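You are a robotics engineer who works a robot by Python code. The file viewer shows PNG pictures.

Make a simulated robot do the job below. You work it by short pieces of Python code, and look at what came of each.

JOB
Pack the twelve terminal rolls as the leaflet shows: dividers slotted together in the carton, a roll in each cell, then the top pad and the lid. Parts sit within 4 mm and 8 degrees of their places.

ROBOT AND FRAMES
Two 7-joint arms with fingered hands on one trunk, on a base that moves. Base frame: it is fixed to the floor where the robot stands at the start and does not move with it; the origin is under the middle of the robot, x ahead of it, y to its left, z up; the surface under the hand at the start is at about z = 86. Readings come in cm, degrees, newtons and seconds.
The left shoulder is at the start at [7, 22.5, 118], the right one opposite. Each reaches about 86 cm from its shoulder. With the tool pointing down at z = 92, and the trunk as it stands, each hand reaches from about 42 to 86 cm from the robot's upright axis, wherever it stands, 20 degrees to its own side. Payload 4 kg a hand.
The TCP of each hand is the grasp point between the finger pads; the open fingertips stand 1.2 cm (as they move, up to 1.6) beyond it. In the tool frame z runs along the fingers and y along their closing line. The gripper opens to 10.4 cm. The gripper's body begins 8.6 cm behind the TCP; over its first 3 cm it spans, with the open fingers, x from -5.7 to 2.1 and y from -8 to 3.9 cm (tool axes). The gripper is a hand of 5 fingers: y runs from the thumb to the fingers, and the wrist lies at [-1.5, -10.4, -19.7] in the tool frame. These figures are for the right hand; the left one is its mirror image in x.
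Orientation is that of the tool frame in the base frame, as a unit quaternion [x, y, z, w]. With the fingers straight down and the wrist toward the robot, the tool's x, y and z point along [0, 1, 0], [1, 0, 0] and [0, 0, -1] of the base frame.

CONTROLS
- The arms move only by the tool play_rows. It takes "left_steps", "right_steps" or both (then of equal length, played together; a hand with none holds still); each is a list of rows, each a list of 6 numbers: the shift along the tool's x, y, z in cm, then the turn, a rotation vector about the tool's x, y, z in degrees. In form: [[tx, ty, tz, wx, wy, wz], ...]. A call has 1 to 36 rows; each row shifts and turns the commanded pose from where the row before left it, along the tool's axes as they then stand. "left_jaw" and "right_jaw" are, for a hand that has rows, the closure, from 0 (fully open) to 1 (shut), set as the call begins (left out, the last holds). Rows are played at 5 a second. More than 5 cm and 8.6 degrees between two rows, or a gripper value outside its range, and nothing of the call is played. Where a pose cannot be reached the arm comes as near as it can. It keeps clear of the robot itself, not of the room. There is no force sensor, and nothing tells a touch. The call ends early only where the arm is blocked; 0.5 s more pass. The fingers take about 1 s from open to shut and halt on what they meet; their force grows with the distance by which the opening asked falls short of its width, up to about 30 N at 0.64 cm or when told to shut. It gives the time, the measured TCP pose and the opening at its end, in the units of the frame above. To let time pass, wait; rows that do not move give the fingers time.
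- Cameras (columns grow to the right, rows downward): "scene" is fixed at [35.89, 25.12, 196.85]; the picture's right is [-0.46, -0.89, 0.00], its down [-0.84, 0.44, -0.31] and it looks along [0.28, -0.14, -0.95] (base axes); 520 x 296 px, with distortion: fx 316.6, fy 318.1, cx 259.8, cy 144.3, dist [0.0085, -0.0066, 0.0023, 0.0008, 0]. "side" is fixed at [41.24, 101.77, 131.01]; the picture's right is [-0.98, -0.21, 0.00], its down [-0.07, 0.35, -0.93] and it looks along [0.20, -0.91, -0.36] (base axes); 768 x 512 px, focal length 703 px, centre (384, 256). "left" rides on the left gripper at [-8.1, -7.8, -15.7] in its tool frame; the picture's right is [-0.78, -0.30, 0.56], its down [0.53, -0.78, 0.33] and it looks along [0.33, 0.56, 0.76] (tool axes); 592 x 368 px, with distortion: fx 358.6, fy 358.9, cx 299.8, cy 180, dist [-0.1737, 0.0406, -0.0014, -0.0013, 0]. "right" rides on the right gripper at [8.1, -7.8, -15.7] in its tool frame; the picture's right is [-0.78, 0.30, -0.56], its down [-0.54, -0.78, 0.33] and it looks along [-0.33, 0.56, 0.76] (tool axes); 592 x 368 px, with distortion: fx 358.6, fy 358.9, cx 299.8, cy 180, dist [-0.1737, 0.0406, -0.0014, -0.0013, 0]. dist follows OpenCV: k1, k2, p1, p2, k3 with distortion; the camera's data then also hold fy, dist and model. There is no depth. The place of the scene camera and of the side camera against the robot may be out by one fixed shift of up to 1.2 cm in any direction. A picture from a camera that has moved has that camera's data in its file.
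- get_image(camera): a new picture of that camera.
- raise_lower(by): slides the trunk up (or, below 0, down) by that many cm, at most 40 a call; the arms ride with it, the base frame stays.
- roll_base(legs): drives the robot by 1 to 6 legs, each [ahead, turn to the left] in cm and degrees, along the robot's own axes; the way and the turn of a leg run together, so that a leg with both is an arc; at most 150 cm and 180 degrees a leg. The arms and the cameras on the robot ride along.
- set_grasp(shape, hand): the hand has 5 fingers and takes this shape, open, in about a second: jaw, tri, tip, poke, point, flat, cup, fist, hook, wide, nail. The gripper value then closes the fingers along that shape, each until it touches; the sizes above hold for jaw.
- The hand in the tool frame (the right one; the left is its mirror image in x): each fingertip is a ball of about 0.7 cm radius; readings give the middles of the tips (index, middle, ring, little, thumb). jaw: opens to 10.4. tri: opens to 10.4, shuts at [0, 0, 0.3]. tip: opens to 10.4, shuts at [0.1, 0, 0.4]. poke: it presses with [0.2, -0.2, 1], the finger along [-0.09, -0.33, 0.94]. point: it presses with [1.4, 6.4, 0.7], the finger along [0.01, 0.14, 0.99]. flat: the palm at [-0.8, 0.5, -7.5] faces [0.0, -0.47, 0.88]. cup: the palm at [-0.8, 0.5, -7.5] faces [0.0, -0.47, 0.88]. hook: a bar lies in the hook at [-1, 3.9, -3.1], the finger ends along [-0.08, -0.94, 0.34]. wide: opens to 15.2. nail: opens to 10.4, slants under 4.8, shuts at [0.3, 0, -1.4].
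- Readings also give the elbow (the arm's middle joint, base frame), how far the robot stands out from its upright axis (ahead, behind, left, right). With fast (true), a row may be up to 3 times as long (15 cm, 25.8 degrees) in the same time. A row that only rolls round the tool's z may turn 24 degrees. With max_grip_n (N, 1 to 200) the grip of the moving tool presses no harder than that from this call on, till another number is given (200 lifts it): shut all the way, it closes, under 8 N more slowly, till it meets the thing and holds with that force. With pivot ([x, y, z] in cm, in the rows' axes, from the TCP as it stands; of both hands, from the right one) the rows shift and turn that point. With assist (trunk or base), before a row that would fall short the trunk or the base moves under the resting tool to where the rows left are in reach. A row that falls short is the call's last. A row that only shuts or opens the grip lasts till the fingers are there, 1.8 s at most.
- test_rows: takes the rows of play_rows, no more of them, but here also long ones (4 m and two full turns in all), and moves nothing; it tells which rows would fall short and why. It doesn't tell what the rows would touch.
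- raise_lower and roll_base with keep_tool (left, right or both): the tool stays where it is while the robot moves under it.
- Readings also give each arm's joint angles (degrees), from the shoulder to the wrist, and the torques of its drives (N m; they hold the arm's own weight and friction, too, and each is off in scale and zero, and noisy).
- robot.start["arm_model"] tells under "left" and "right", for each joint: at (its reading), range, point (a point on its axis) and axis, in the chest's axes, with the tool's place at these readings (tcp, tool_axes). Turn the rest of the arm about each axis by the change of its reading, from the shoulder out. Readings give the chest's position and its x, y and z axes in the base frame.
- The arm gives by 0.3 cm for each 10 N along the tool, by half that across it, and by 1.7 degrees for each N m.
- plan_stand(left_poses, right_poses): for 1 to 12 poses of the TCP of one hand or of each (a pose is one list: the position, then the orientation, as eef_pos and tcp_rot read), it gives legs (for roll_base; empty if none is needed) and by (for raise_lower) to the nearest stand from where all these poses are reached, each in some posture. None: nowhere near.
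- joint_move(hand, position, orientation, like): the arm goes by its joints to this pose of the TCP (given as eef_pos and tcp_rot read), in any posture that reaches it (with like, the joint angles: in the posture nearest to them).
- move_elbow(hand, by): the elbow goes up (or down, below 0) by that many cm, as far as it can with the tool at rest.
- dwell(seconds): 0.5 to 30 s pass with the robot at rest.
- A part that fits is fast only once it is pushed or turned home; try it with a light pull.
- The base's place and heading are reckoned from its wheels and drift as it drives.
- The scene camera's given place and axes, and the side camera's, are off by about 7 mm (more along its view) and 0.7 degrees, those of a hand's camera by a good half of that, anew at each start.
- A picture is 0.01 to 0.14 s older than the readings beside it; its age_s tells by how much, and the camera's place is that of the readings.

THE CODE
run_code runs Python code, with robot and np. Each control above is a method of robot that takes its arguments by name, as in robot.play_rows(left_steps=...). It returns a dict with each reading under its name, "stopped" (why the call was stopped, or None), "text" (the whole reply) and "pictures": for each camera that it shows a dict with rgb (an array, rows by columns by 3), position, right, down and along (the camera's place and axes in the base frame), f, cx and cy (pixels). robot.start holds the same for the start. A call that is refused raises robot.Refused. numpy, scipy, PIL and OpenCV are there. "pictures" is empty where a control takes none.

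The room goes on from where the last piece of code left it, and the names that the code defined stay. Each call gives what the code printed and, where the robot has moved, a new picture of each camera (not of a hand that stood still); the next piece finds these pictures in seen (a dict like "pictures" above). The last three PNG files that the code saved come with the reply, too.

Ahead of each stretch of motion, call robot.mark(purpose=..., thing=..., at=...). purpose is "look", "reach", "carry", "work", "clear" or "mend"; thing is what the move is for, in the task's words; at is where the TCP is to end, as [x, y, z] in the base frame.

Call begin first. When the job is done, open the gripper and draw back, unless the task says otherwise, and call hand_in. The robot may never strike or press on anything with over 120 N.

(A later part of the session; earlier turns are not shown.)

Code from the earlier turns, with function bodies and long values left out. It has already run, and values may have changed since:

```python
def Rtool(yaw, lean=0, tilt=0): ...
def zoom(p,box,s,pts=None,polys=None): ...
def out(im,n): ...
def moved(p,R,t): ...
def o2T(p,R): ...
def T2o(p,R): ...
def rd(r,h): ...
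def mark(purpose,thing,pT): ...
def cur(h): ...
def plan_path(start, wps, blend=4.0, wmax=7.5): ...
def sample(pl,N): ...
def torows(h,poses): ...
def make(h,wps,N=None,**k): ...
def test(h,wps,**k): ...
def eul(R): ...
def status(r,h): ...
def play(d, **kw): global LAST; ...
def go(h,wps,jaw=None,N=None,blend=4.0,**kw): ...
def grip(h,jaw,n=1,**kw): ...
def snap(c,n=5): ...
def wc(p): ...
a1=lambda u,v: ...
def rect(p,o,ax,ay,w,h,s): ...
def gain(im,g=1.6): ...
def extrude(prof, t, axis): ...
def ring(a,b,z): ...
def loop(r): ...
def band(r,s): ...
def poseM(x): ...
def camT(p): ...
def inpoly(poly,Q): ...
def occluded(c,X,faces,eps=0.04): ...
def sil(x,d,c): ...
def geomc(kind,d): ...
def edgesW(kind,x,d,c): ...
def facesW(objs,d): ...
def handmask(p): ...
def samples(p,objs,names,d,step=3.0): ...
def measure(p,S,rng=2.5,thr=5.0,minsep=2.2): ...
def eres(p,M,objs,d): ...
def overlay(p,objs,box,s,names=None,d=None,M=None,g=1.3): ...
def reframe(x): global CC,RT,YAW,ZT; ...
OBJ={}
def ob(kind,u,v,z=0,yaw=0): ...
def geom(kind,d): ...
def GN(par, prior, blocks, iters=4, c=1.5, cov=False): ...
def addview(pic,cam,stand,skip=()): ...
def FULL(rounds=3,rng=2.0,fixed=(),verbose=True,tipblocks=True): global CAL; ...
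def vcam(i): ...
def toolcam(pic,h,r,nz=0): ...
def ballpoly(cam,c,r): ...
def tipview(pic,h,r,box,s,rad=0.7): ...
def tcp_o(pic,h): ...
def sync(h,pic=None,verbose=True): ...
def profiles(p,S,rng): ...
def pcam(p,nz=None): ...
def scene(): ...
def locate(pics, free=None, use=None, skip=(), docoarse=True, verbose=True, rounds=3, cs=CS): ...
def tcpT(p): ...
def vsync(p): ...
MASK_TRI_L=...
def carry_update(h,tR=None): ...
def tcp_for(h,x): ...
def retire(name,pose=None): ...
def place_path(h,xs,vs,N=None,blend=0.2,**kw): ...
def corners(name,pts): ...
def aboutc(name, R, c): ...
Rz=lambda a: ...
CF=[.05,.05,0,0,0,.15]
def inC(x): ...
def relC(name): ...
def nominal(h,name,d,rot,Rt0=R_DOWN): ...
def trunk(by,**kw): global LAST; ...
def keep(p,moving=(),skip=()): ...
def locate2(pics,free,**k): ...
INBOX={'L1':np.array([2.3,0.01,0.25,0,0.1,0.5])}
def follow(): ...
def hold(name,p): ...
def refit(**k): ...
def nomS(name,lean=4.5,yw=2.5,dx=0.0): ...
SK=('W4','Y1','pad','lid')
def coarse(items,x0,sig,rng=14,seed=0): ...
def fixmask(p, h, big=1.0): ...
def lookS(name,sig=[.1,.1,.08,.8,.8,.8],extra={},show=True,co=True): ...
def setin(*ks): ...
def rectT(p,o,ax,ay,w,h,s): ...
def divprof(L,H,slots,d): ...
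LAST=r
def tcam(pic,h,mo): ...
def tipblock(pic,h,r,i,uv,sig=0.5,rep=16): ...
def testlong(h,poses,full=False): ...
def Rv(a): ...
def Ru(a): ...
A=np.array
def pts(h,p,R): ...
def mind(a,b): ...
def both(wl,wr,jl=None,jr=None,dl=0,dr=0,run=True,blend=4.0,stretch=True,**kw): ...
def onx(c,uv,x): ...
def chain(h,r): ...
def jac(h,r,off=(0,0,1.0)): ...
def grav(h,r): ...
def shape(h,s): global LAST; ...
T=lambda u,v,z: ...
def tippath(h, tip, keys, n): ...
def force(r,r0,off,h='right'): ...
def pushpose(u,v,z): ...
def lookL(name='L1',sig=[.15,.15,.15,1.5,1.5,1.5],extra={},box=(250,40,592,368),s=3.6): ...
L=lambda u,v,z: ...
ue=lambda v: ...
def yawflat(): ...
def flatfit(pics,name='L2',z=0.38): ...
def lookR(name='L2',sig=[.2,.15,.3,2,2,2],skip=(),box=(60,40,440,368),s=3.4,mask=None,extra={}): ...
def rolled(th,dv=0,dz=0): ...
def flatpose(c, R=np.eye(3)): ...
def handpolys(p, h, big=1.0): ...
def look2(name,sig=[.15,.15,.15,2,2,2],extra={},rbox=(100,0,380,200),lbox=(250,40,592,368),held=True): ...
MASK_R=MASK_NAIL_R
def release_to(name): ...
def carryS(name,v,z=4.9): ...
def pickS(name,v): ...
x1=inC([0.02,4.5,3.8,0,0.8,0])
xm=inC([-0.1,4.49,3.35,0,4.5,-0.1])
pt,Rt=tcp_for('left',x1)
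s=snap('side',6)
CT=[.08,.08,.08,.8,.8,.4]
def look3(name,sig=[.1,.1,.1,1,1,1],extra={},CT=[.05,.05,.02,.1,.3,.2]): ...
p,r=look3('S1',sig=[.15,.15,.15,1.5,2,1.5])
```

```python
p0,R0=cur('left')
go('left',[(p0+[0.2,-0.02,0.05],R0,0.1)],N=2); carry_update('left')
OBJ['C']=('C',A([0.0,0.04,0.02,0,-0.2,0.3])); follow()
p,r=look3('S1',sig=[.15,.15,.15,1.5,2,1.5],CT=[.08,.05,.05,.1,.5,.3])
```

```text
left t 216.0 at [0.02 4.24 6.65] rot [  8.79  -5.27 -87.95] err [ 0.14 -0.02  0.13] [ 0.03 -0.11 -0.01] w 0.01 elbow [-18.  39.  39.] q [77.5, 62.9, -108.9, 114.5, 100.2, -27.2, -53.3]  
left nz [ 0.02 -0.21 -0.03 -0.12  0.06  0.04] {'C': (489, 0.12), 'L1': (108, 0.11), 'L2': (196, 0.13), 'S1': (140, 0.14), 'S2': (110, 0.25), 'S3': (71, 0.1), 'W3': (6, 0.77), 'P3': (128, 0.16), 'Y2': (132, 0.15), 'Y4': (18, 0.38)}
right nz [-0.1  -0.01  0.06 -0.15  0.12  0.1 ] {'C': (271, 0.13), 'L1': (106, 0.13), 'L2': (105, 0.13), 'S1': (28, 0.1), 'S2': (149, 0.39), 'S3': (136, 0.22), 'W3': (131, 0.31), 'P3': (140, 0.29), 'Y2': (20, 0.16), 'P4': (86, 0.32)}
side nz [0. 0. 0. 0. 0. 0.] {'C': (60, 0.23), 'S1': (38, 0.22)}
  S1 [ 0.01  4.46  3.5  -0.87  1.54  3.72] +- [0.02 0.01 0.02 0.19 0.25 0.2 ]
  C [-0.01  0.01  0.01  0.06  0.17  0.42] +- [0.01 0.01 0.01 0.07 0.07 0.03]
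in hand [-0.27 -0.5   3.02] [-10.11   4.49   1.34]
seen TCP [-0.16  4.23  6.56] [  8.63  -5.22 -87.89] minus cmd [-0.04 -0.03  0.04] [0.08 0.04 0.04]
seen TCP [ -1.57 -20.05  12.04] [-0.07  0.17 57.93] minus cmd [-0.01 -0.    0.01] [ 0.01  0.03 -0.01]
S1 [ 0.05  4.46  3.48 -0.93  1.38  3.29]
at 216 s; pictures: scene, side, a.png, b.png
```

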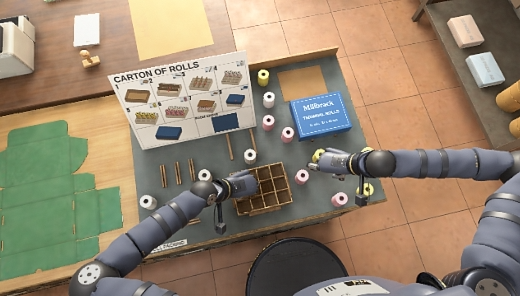

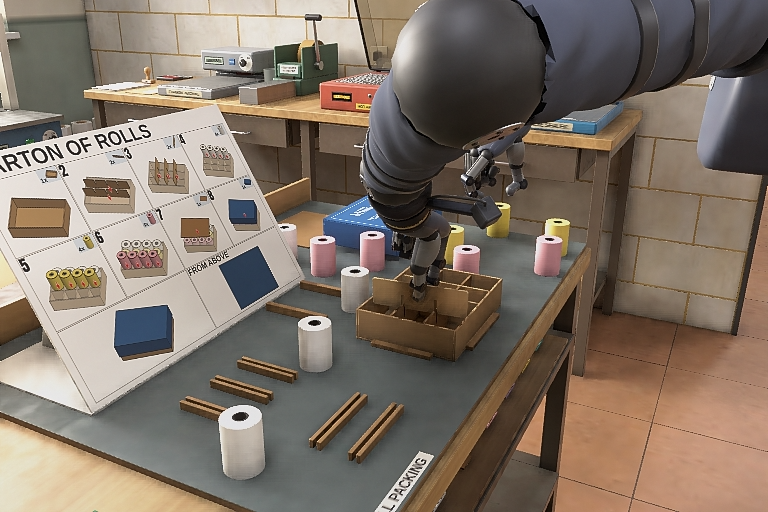

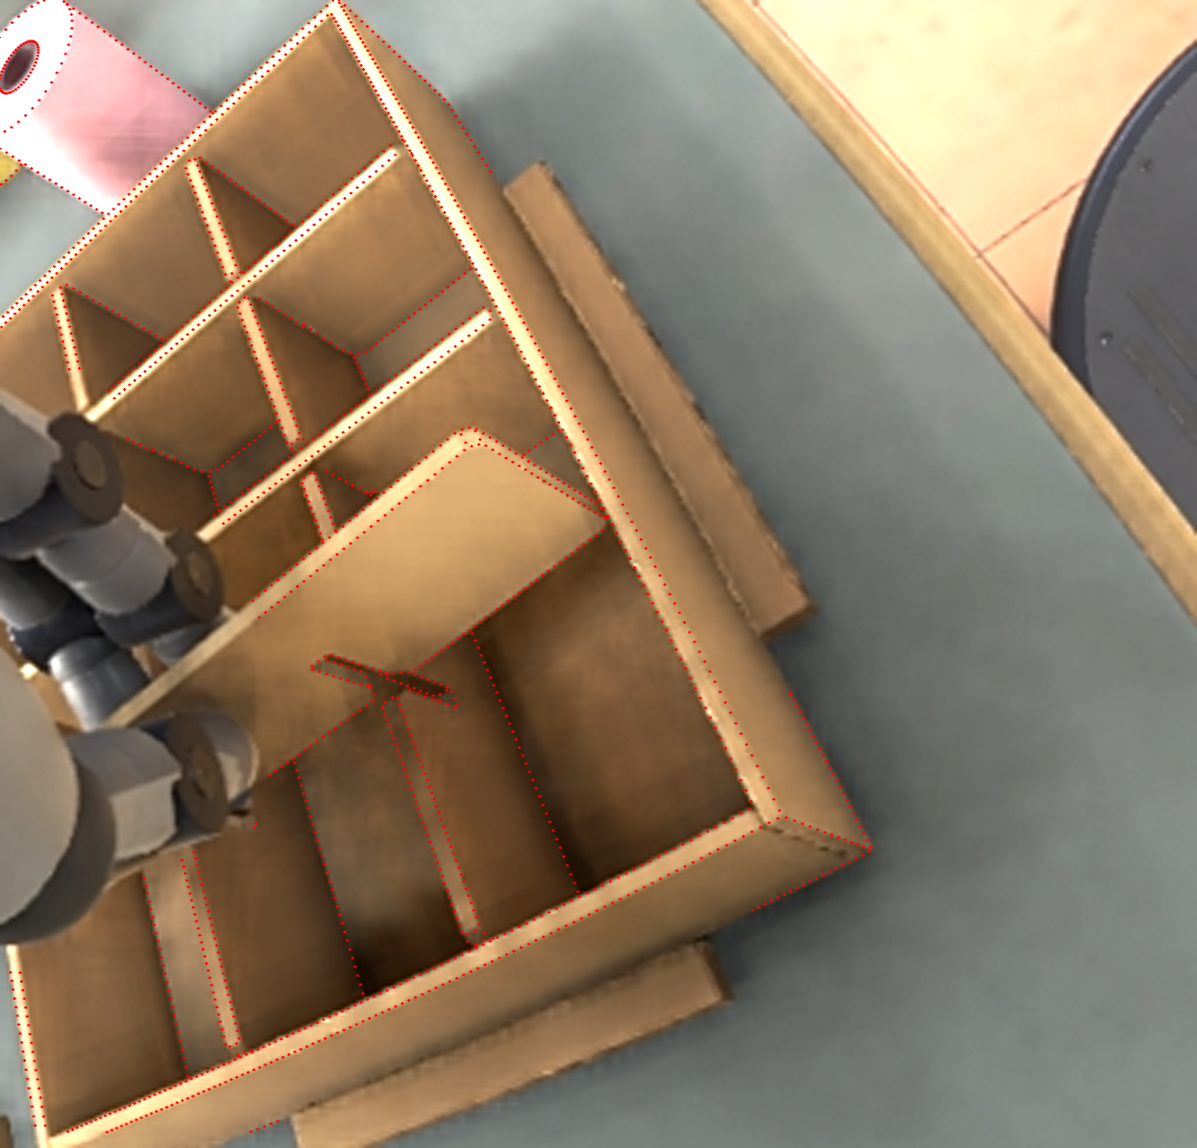

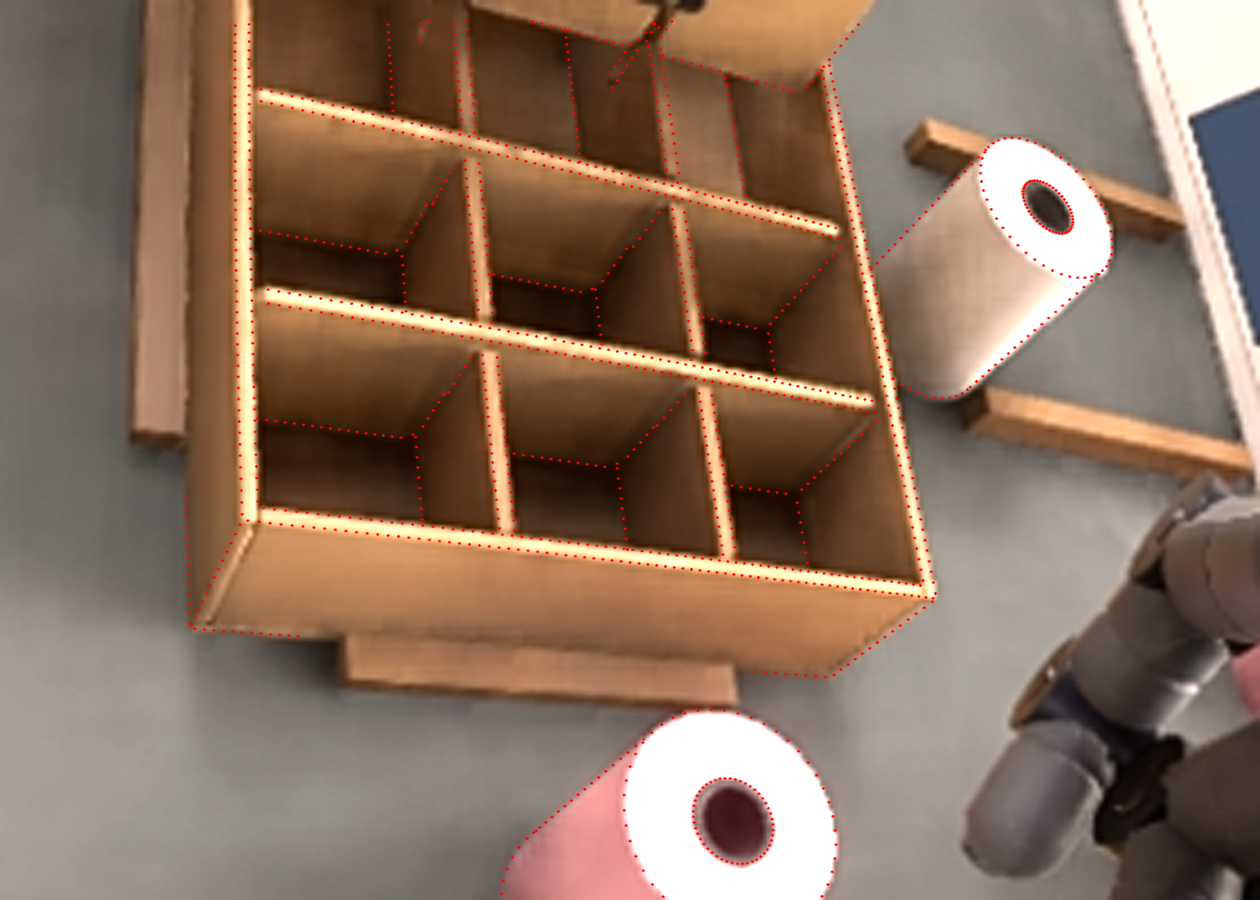

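```python
s=snap('side'); fixmask(s,'left'); c=OBJ['C'][1]; OBJ['C']=('C',A([c[0],c[1],0,0,0,c[5]])); follow()
LX={'L1':[.05,.05,0.02,0.1,.8,.3],'L2':[.05,.05,0.02,0.1,.8,.3],'S3':[.05,.05,.02,1.5,.1,.3],'S2':[.05,.05,.02,1.5,.1,.3]}
locate2([p,r,s],free={'S1':[.05]*3+[.5]*3,'C':CF,**LX},skip=SK); setin('L1','L2','S3','S2'); print(INBOX); hold('S1',p); vsync(p); vsync(r); print(relC('S1'))
place_path('left',[inC([0.02,4.5,3.3,0,0,0])],[0.3],N=3)
p,r=look3('S1',sig=[.15,.15,.15,1.5,2,1.5])
```

```text
left nz [ 0.07 -0.15 -0.05 -0.07 -0.04  0.13] {'C': (487, 0.14), 'L1': (109, 0.09), 'L2': (196, 0.1), 'S1': (139, 0.14), 'S2': (109, 0.08), 'S3': (75, 0.05), 'W3': (4, 0.34), 'P3': (128, 0.15), 'Y2': (132, 0.15), 'Y4': (19, 0.2)}
right nz [-0.04 -0.02  0.01 -0.12  0.02  0.12] {'C': (272, 0.11), 'L1': (104, 0.09), 'L2': (104, 0.1), 'S1': (28, 0.11), 'S2': (147, 0.11), 'S3': (126, 0.08), 'W3': (131, 0.16), 'P3': (140, 0.18), 'Y2': (20, 0.07), 'P4': (85, 0.27)}
side nz [0. 0. 0. 0. 0. 0.] {'C': (61, 0.22), 'L1': (6, 0.08), 'L2': (7, 0.19), 'S1': (38, 0.18), 'S2': (2, 0.23), 'S3': (6, 0.35)}
  S1 [ 0.01  4.52  3.52 -1.    1.46  3.61] +- [0.02 0.01 0.02 0.18 0.21 0.18]
  C [0.   0.04 0.   0.   0.   0.37] +- [0.01 0.01 0.   0.   0.   0.04]
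  L1 [2.28 0.06 0.26 0.04 0.16 0.27] +- [0.02 0.02 0.02 0.09 0.21 0.09]
  L2 [-2.28 -0.04  0.25 -0.03 -0.18  0.55] +- [0.01 0.02 0.02 0.09 0.19 0.06]
  S3 [-0.06 -0.02  0.27 -0.89 -0.07  0.5 ] +- [0.03 0.02 0.01 0.31 0.09 0.13]
  S2 [ 0.07 -4.57  0.27 -0.95 -0.08  0.41] +- [0.02 0.02 0.01 0.25 0.08 0.1 ]
{'L1': array([ 2.27,  0.01,  0.26,  0.04,  0.16, -0.09]), 'L2': array([-2.29, -0.07,  0.25, -0.03, -0.18,  0.19]), 'S3': array([-0.07, -0.07,  0.27, -0.89, -0.07,  0.14]), 'S2': array([ 0.04, -4.62,  0.27, -0.95, -0.08,  0.05])}
in hand [-0.28 -0.51  2.99] [-10.15   4.4    1.3 ]
seen TCP [-0.16  4.28  6.55] [  8.75  -5.26 -87.95] minus cmd [ 0.    0.05 -0.01] [-0.04 -0.12 -0.06]
seen TCP [ -1.58 -20.05  12.1 ] [ 0.03  0.19 57.96] minus cmd [-0.01 -0.    0.06] [0.03 0.1  0.02]
[ 0.03  4.47  3.52 -0.99  1.46  3.24]
left t 217.0 at [-0.02  4.24  6.27] rot [ 10.35  -4.37 -91.19] err [ 0.25 -0.03 -0.05] [-0.1  -0.13  0.14] w 0.01 elbow [-17.  39.  38.] q [77.1, 62.5, -108.6, 114.2, 100.0, -28.1, -56.7]  
left nz [ 0.04 -0.07 -0.1  -0.07 -0.2   0.07] {'C': (479, 0.11), 'L1': (95, 0.18), 'L2': (190, 0.18), 'S1': (129, 0.11), 'S2': (104, 0.18), 'S3': (73, 0.15), 'W3': (32, 0.13), 'P3': (129, 0.16), 'Y2': (130, 0.15), 'Y4': (30, 0.15)}
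right nz [-0.   -0.03 -0.03 -0.13 -0.03  0.1 ] {'C': (266, 0.1), 'L1': (103, 0.1), 'L2': (107, 0.21), 'S1': (33, 0.1), 'S2': (150, 0.13), 'S3': (125, 0.17), 'W3': (130, 0.22), 'P3': (140, 0.2), 'Y2': (20, 0.09), 'P4': (85, 0.29)}
side nz [0. 0. 0. 0. 0. 0.] {'C': (58, 0.31), 'S1': (36, 0.14)}
  S1 [ 0.11  4.57  3.21 -0.48 -0.84  1.15] +- [0.02 0.01 0.02 0.19 0.25 0.19]
  C [ 0.05  0.07 -0.    0.01  0.03  0.07] +- [0.01 0.01 0.01 0.07 0.07 0.03]
in hand [-0.24 -0.49  3.01] [-9.62  3.99  1.97]
seen TCP [-0.2   4.31  6.24] [ 10.55  -4.25 -91.2 ] minus cmd [ 0.06  0.05 -0.08] [ 0.   -0.34  0.14]
seen TCP [ -1.6  -20.05  12.14] [ 0.05  0.23 57.99] minus cmd [-0.02  0.    0.04] [-0.03  0.04  0.04]
S1 [ 0.06  4.5   3.21 -0.49 -0.87  1.08]
at 217 s; pictures: scene, left, side, a.png, b.png
```

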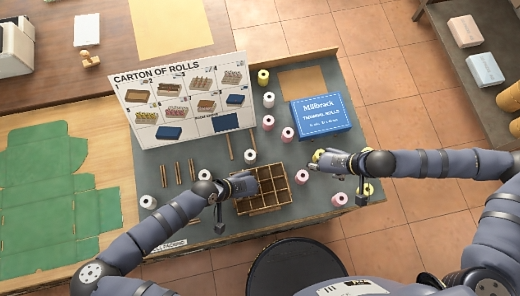

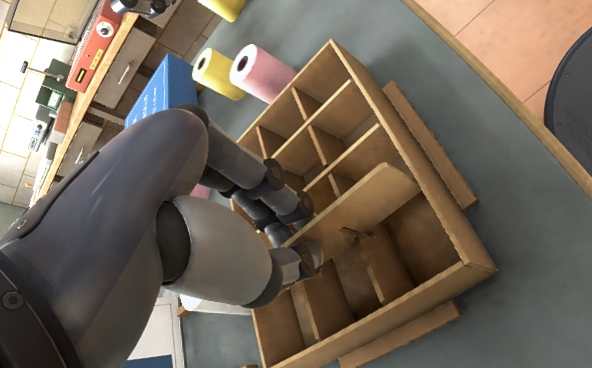

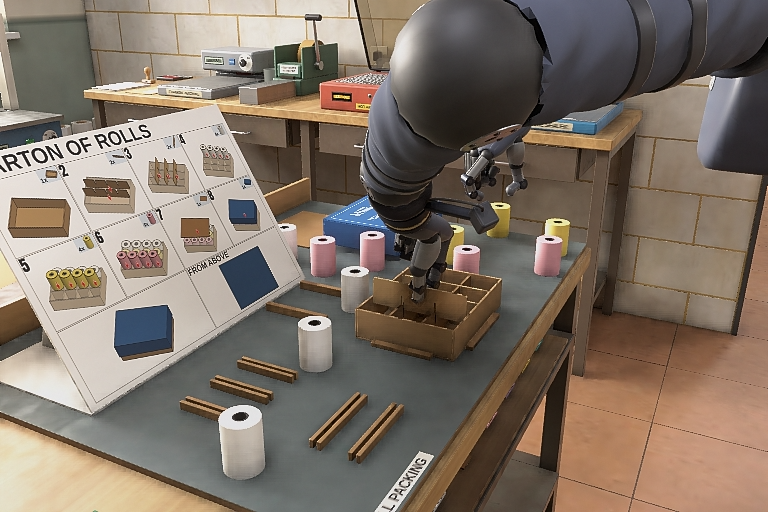

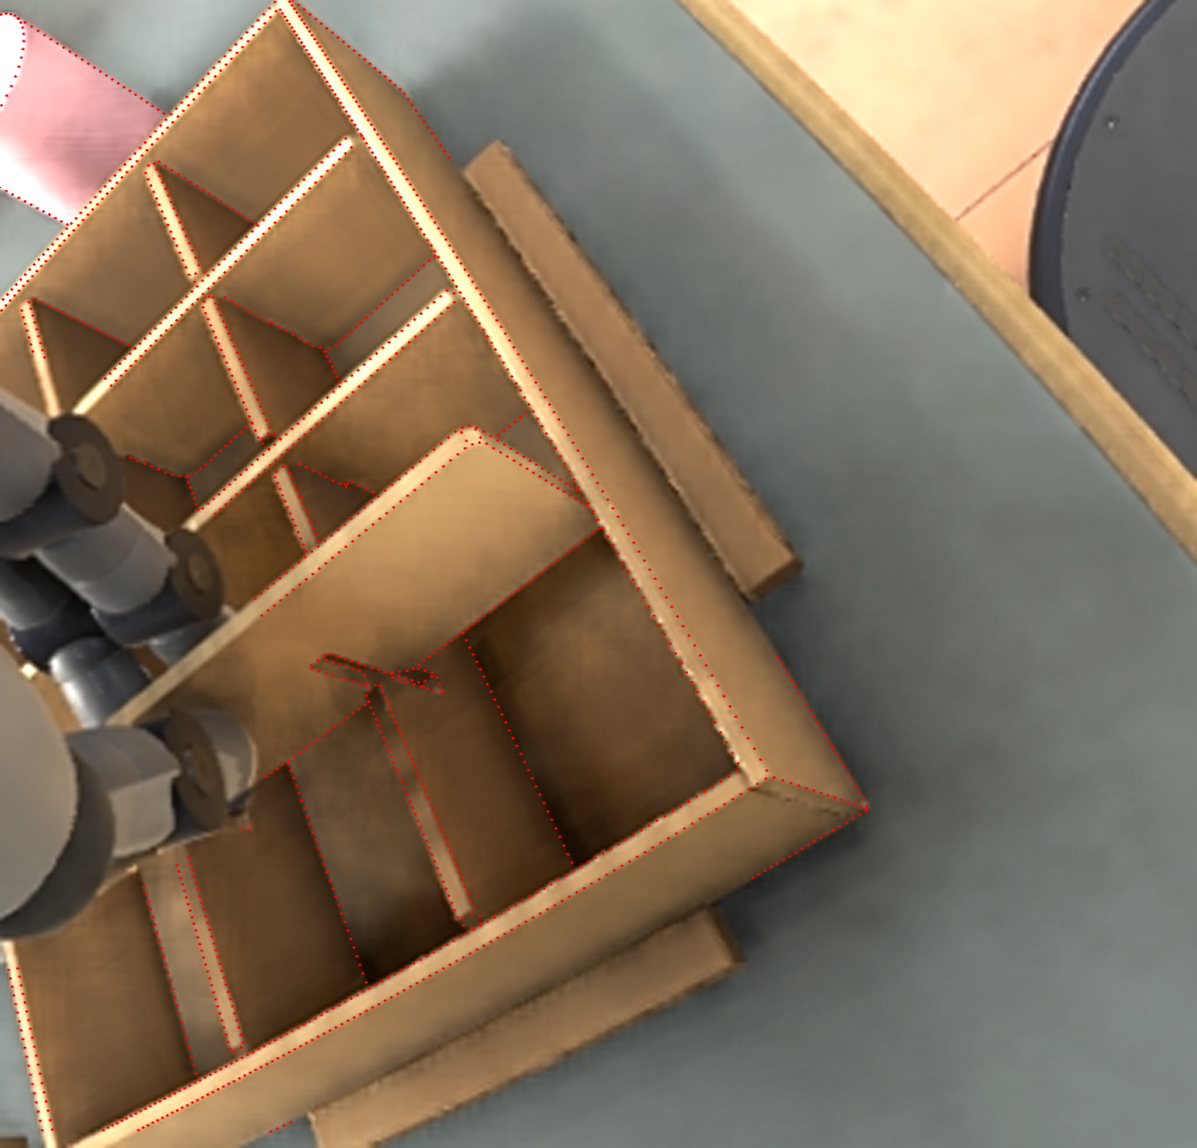

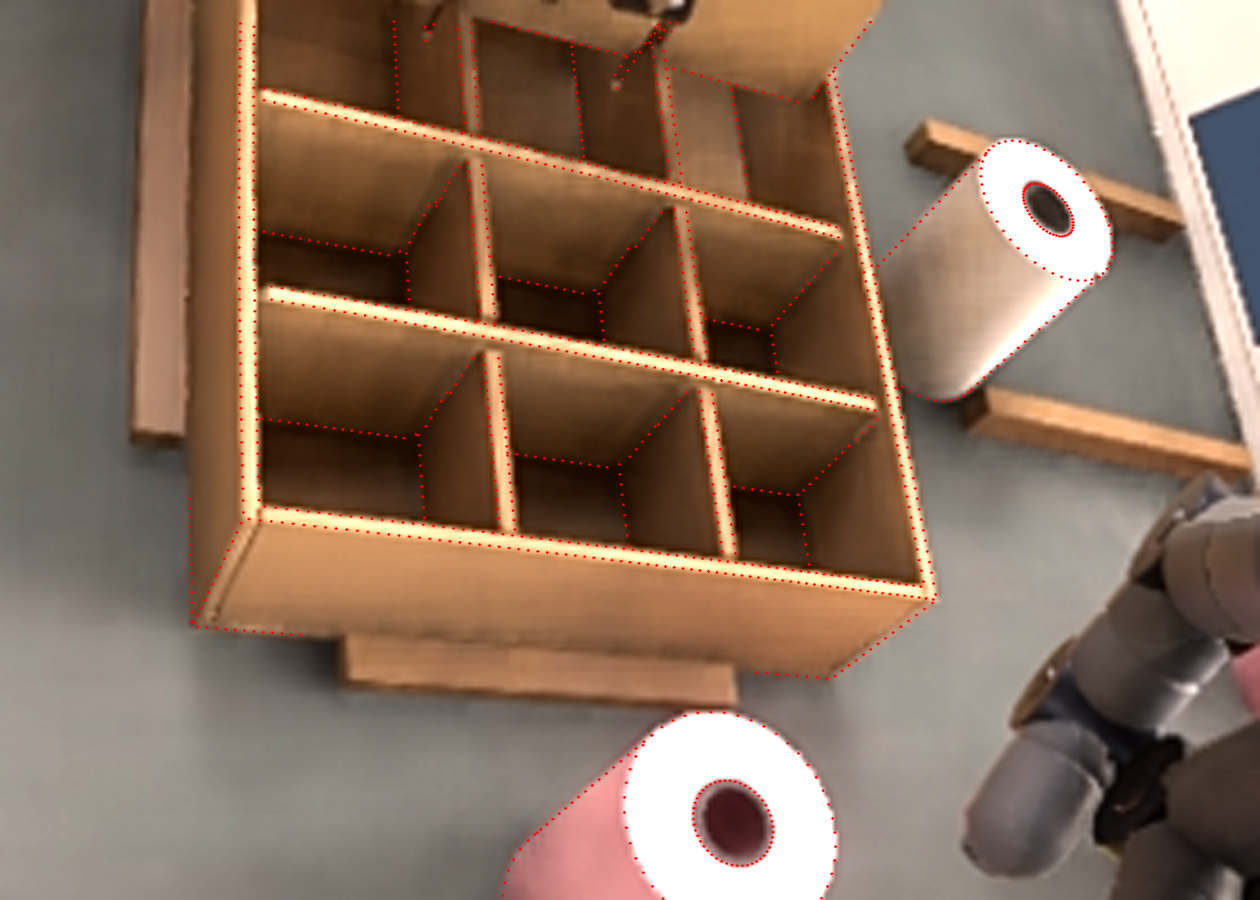

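```python
c=OBJ['C'][1]; OBJ['C']=('C',A([c[0],c[1],0,0,0,c[5]])); follow()
place_path('left',[inC([0.04,4.52,2.3,0,-0.2,0.3])],[0.3])
p,r=look3('S1',sig=[.15,.15,.15,1.5,2,1.5])
```

```text
left t 218.3 at [0.05 4.27 5.3 ] rot [  9.34  -3.64 -91.78] err [ 0.25 -0.04 -0.03] [0.17 0.55 0.12] w 0.01 elbow [-17.  39.  38.] q [76.2, 61.3, -108.6, 112.7, 100.6, -28.7, -57.6]  
left nz [ 0.19 -0.07  0.02  0.01 -0.1   0.04] {'C': (484, 0.14), 'L1': (88, 0.14), 'L2': (204, 0.1), 'S1': (108, 0.1), 'S2': (100, 0.08), 'S3': (90, 0.11), 'W3': (41, 0.17), 'P3': (127, 0.15), 'Y2': (129, 0.16), 'Y4': (25, 0.13)}
right nz [ 0.02 -0.02 -0.03 -0.14 -0.06  0.13] {'C': (264, 0.12), 'L1': (100, 0.1), 'L2': (106, 0.13), 'S1': (35, 0.08), 'S2': (146, 0.16), 'S3': (123, 0.14), 'W3': (127, 0.2), 'P3': (141, 0.16), 'Y2': (20, 0.15), 'P4': (86, 0.3)}
side nz [0. 0. 0. 0. 0. 0.] {'C': (56, 0.29), 'S1': (33, 0.24)}
  S1 [ 0.09  4.64  2.26 -0.13  0.25  0.28] +- [0.02 0.01 0.02 0.2  0.25 0.2 ]
  C [ 0.07  0.08 -0.01  0.04  0.03  0.02] +- [0.01 0.01 0.01 0.07 0.07 0.03]
in hand [-0.26 -0.48  3.  ] [-9.83  3.57  1.74]
seen TCP [-0.16  4.35  5.28] [  9.65  -3.53 -91.75] minus cmd [ 0.04  0.04 -0.05] [0.27 0.24 0.18]
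seen TCP [ -1.55 -20.06  12.12] [ 0.11  0.26 57.97] minus cmd [ 0.04 -0.02 -0.01] [ 0.01  0.06 -0.02]
S1 [ 0.02  4.56  2.27 -0.16  0.22  0.26]
at 218 s; pictures: scene, left, side, a.png, b.png
```

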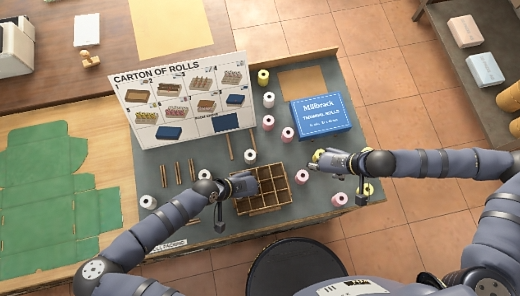

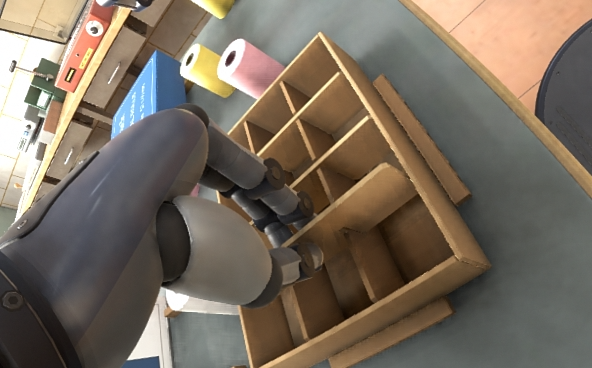

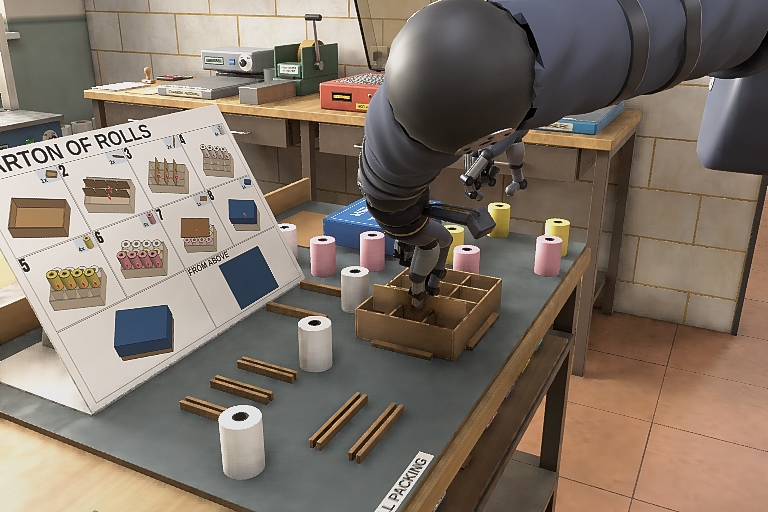

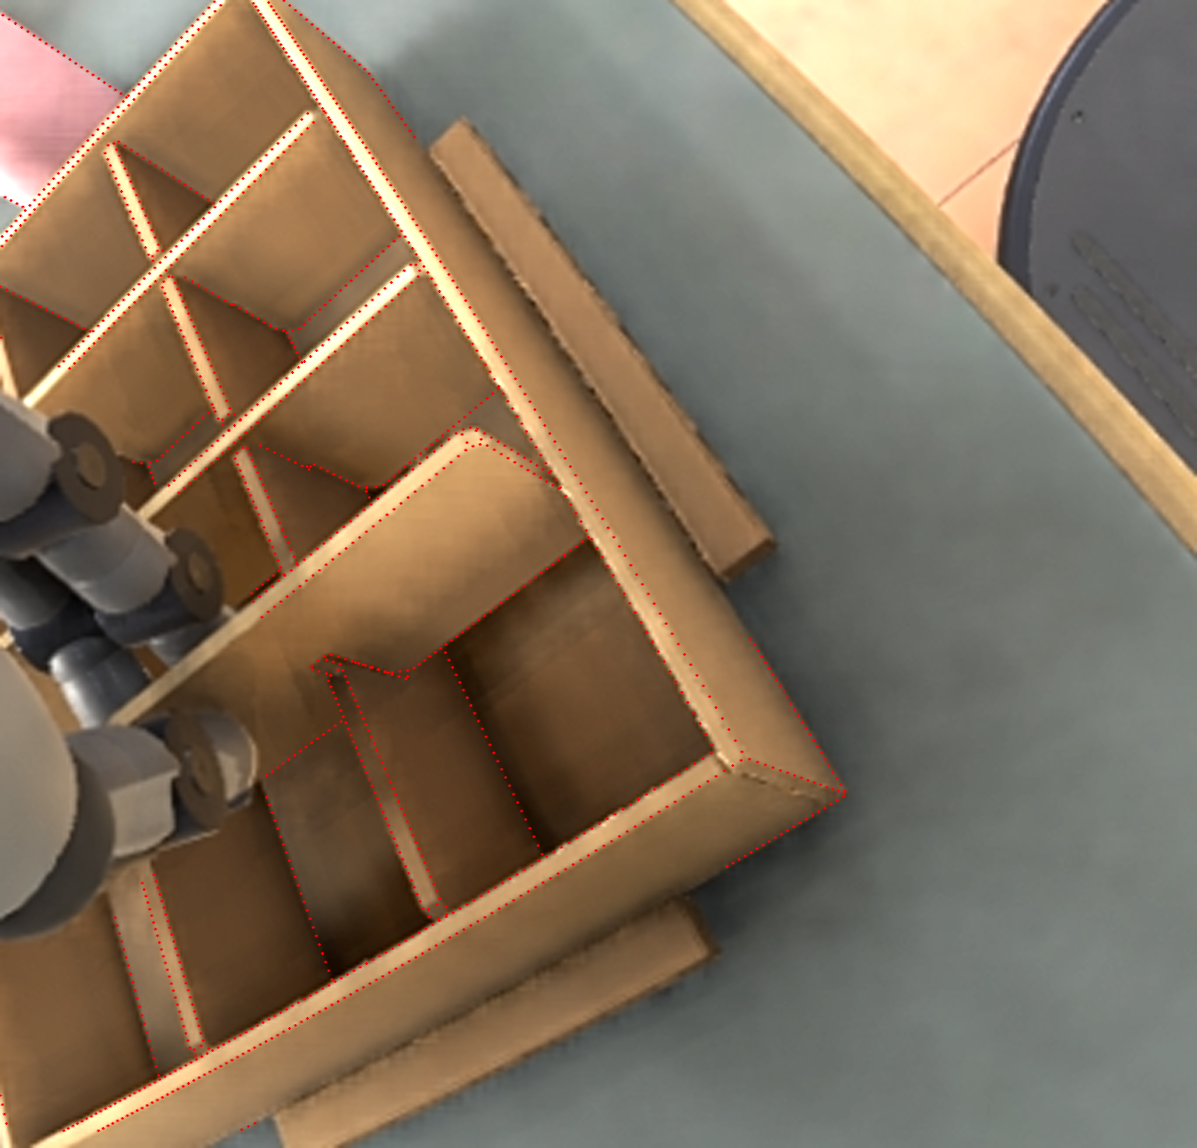

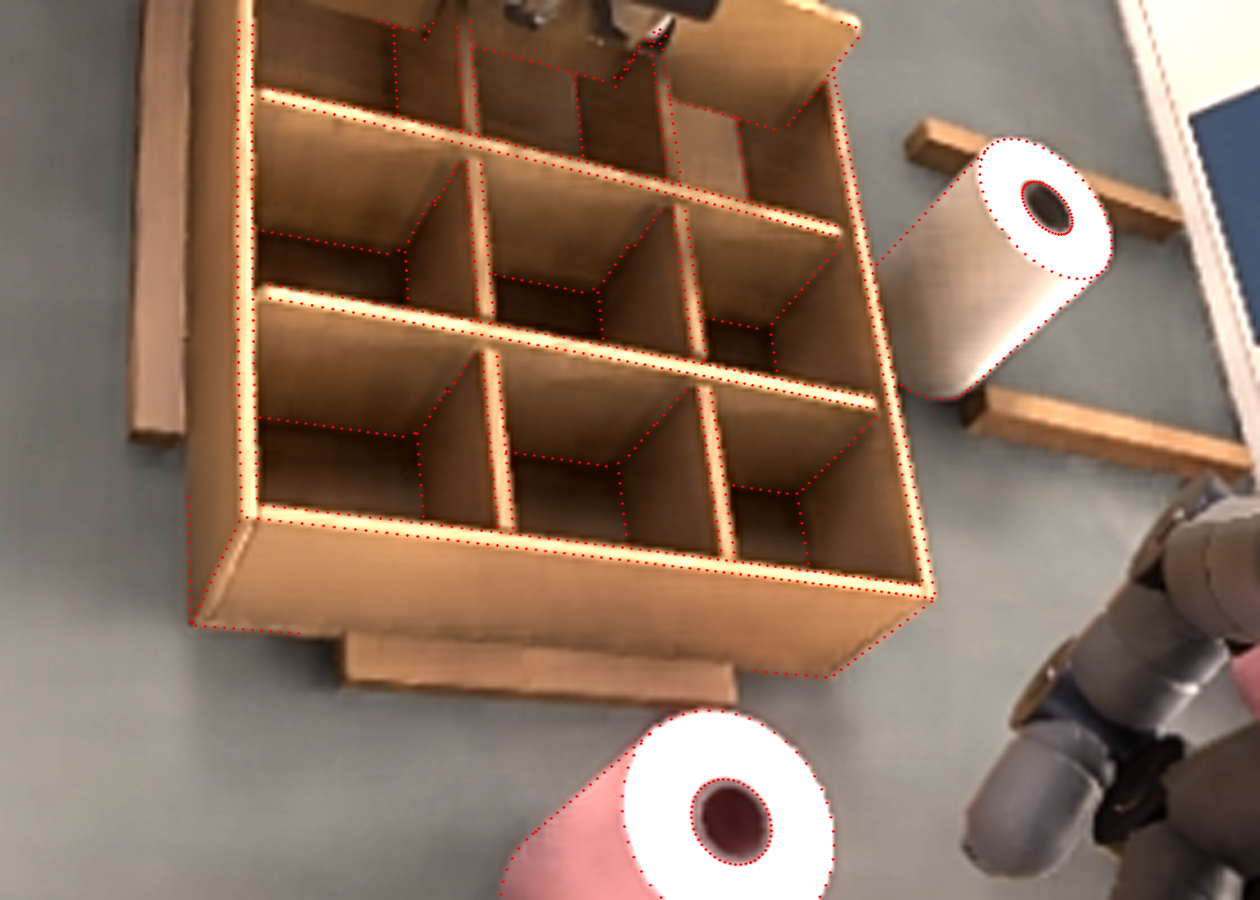

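```python
c=OBJ['C'][1]; OBJ['C']=('C',A([c[0],c[1],0,0,0,c[5]])); follow()
mark('carry','short divider',cur('left')[0]-[0,0,2.05])
place_path('left',[inC([0.02,4.54,1.6,0,0,0.3]),inC([0.02,4.54,0.2,0,0,0.3])],[0.25,0.35])
p,r=look3('S1',sig=[.15,.15,.15,1.5,2,1.5])
```

```text
left t 220.1 at [-0.03  4.25  3.38] rot [  9.92  -3.67 -91.8 ] err [ 0.15 -0.07  0.16] [-0.27 -0.03 -0.08] w 0.01 elbow [-17.  38.  37.] q [73.5, 60.2, -108.8, 111.0, 99.7, -26.3, -59.0]  
left nz [ 0.12 -0.05 -0.07  0.07  0.07  0.12] {'C': (490, 0.14), 'L1': (60, 0.12), 'L2': (185, 0.2), 'S1': (67, 0.08), 'S2': (85, 0.22), 'S3': (59, 0.12), 'W3': (22, 0.12), 'P3': (124, 0.18), 'Y2': (129, 0.18), 'Y4': (17, 0.28)}
right nz [ 0.07 -0.03 -0.01 -0.14 -0.15  0.23] {'C': (256, 0.12), 'L1': (92, 0.17), 'L2': (85, 0.24), 'S1': (45, 0.14), 'S2': (142, 0.31), 'S3': (115, 0.16), 'W3': (129, 0.15), 'P3': (141, 0.17), 'Y2': (20, 0.08), 'P4': (85, 0.34)}
side nz [0. 0. 0. 0. 0. 0.] {'C': (55, 0.38), 'S1': (6, 0.08)}
  S1 [-0.01  4.57  0.34  0.26 -0.45  0.6 ] +- [0.03 0.02 0.02 0.34 0.27 0.2 ]
  C [ 0.08  0.05 -0.02  0.02  0.07  0.05] +- [0.01 0.01 0.01 0.06 0.07 0.03]
in hand [-0.3  -0.51  2.92] [-9.49  4.16  2.12]
seen TCP [-0.23  4.25  3.3 ] [ 10.02  -3.69 -91.89] minus cmd [-0.06 -0.07  0.07] [-0.29 -0.12 -0.15]
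seen TCP [ -1.55 -20.06  12.13] [ 0.22  0.26 57.92] minus cmd [0.01 0.01 0.01] [ 0.06  0.1  -0.05]
S1 [-0.09  4.52  0.36  0.25 -0.52  0.56]
at 220 s; pictures: scene, left, side, a.png, b.png
```

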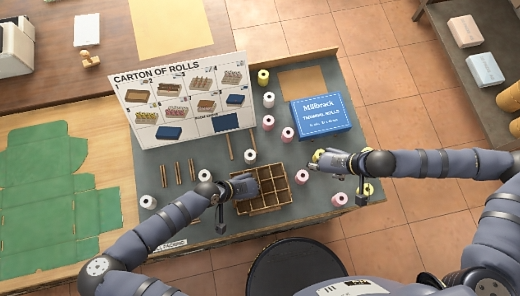

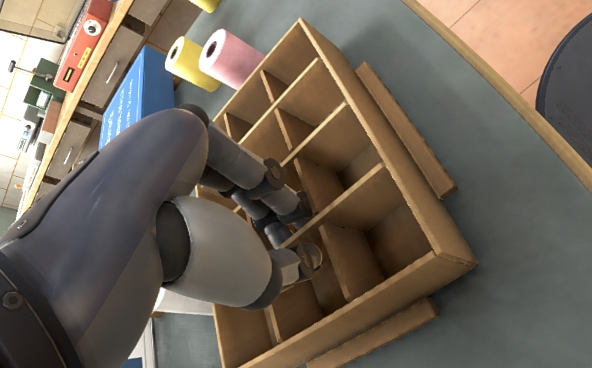

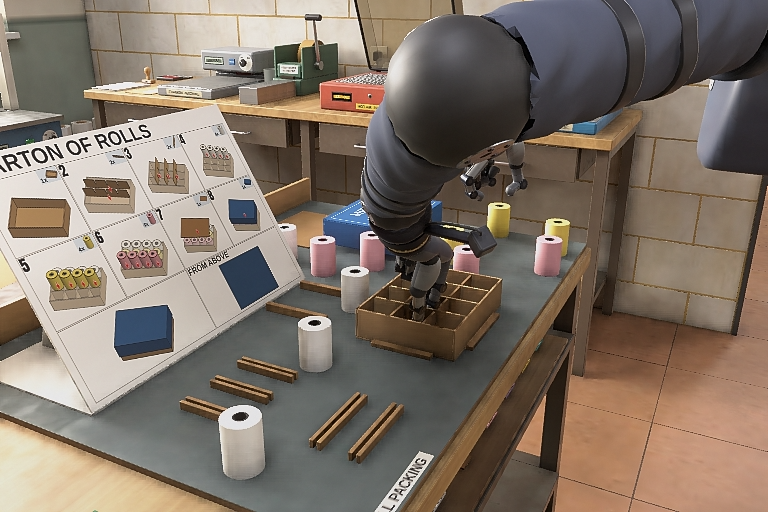

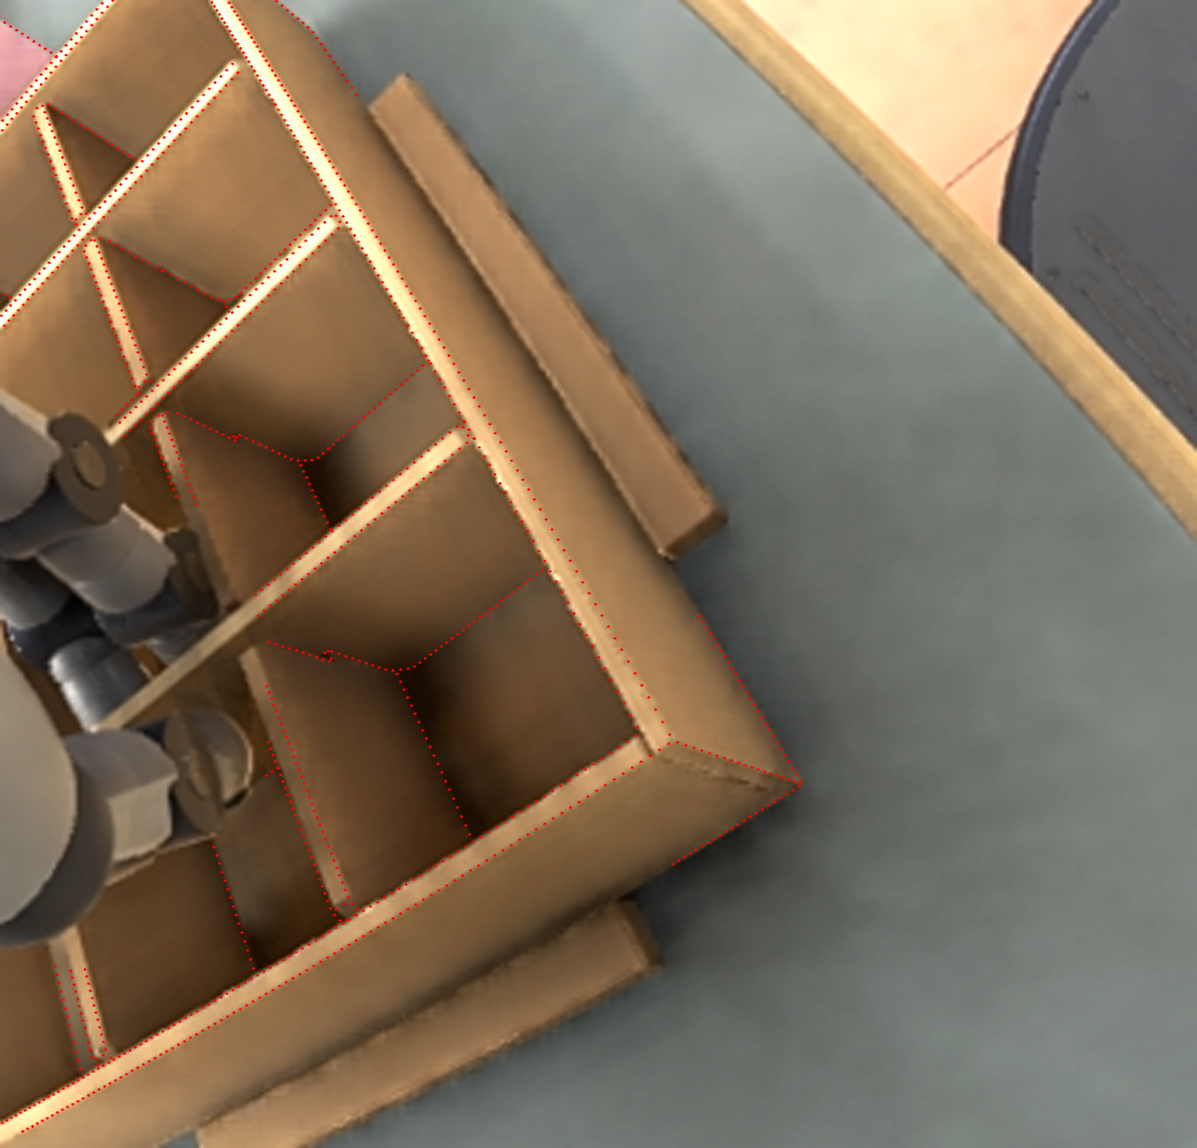

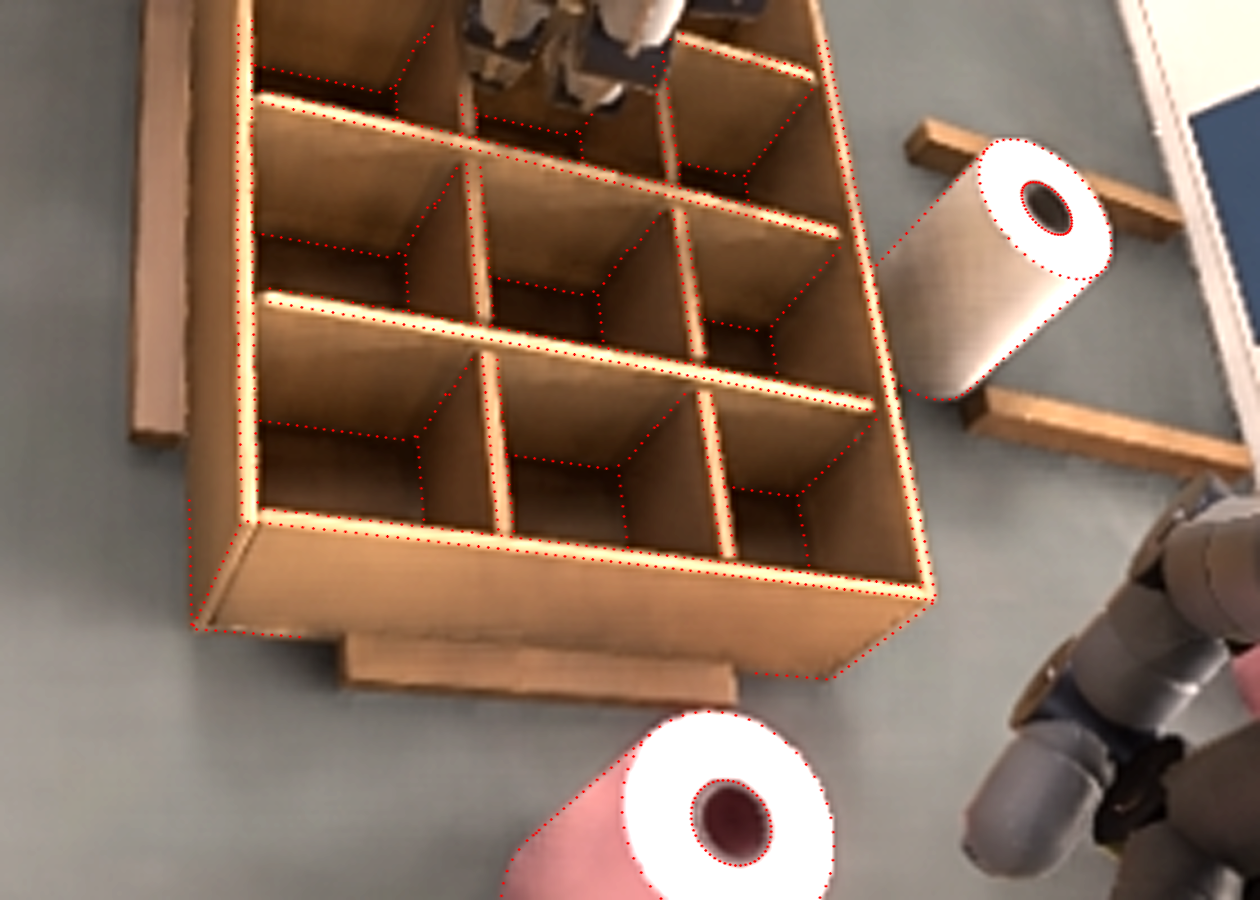

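```python
c=OBJ['C'][1]; OBJ['C']=('C',A([c[0],c[1],0,0,0,c[5]])); OBJ['S1']=('S',inC([-0.06,4.52,0.27,0,0,0.4])); setin('S1'); follow()
for k in ['W1','W2','W3','W4','Y1','Y2','Y3','Y4','P1','P2','P3','P4']: retire(k)
p0,R0=cur('left'); mark('clear','short divider',p0+[0,0,3])
grip('left',0.85,max_grip_n=3)
w=OBJ['W3'][1][:3]; Rg=Rtool(-45); mark('reach','white roll',w+[0,0,5.1])
go('left',[(p0+[0,0,2.2],None,1.1,0.8),(p0+[0,0,5.5],None,3,2.0),(w+[0,0,8.6],Rg,3)])
shape('left','tip')
p=snap('left',6); out(gain(zoom(p,(0,0,592,368),2.2),1.2),'a.png'); print(LAST['left_fingertips'])
```

```text
left t 221.7 at [-0.02  4.26  3.39] rot [  9.92  -3.67 -91.8 ] err [0.22 0.   0.09] [0.02 0.1  0.08] w 1.5 elbow [-17.  38.  37.] q [73.5, 60.2, -108.8, 111.0, 99.7, -26.3, -59.0]  
left t 224.5 at [11.9   1.01  8.6 ] rot [ -0.05   0.25 -44.94] err [ 0.28 -0.09 -0.  ] [0.14 0.21 0.06] w 1.5 elbow [-11.  33.  38.] q [82.0, 47.5, -105.0, 102.2, 65.4, -35.8, 23.5]  
left t 225.4 at [11.89  1.03  8.63] rot [ -0.19   0.17 -44.83] err [ 0.28 -0.07  0.03] [-0.01  0.26  0.17] w 9.57 elbow [-11.  33.  39.] q [82.0, 47.5, -105.1, 102.3, 65.3, -35.7, 23.5]  
[[-0.05, 5.72, 0.35], [0.92, -0.51, -4.31], [2.59, -0.67, -5.54], [3.58, -0.88, -6.12], [-0.05, -5.76, 0.28]]
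[[-0.05, 5.72, 0.35], [0.92, -0.51, -4.31], [2.59, -0.67, -5.54], [3.58, -0.88, -6.12], [-0.05, -5.76, 0.28]]
at 227 s; pictures: scene, left, side, a.png
```

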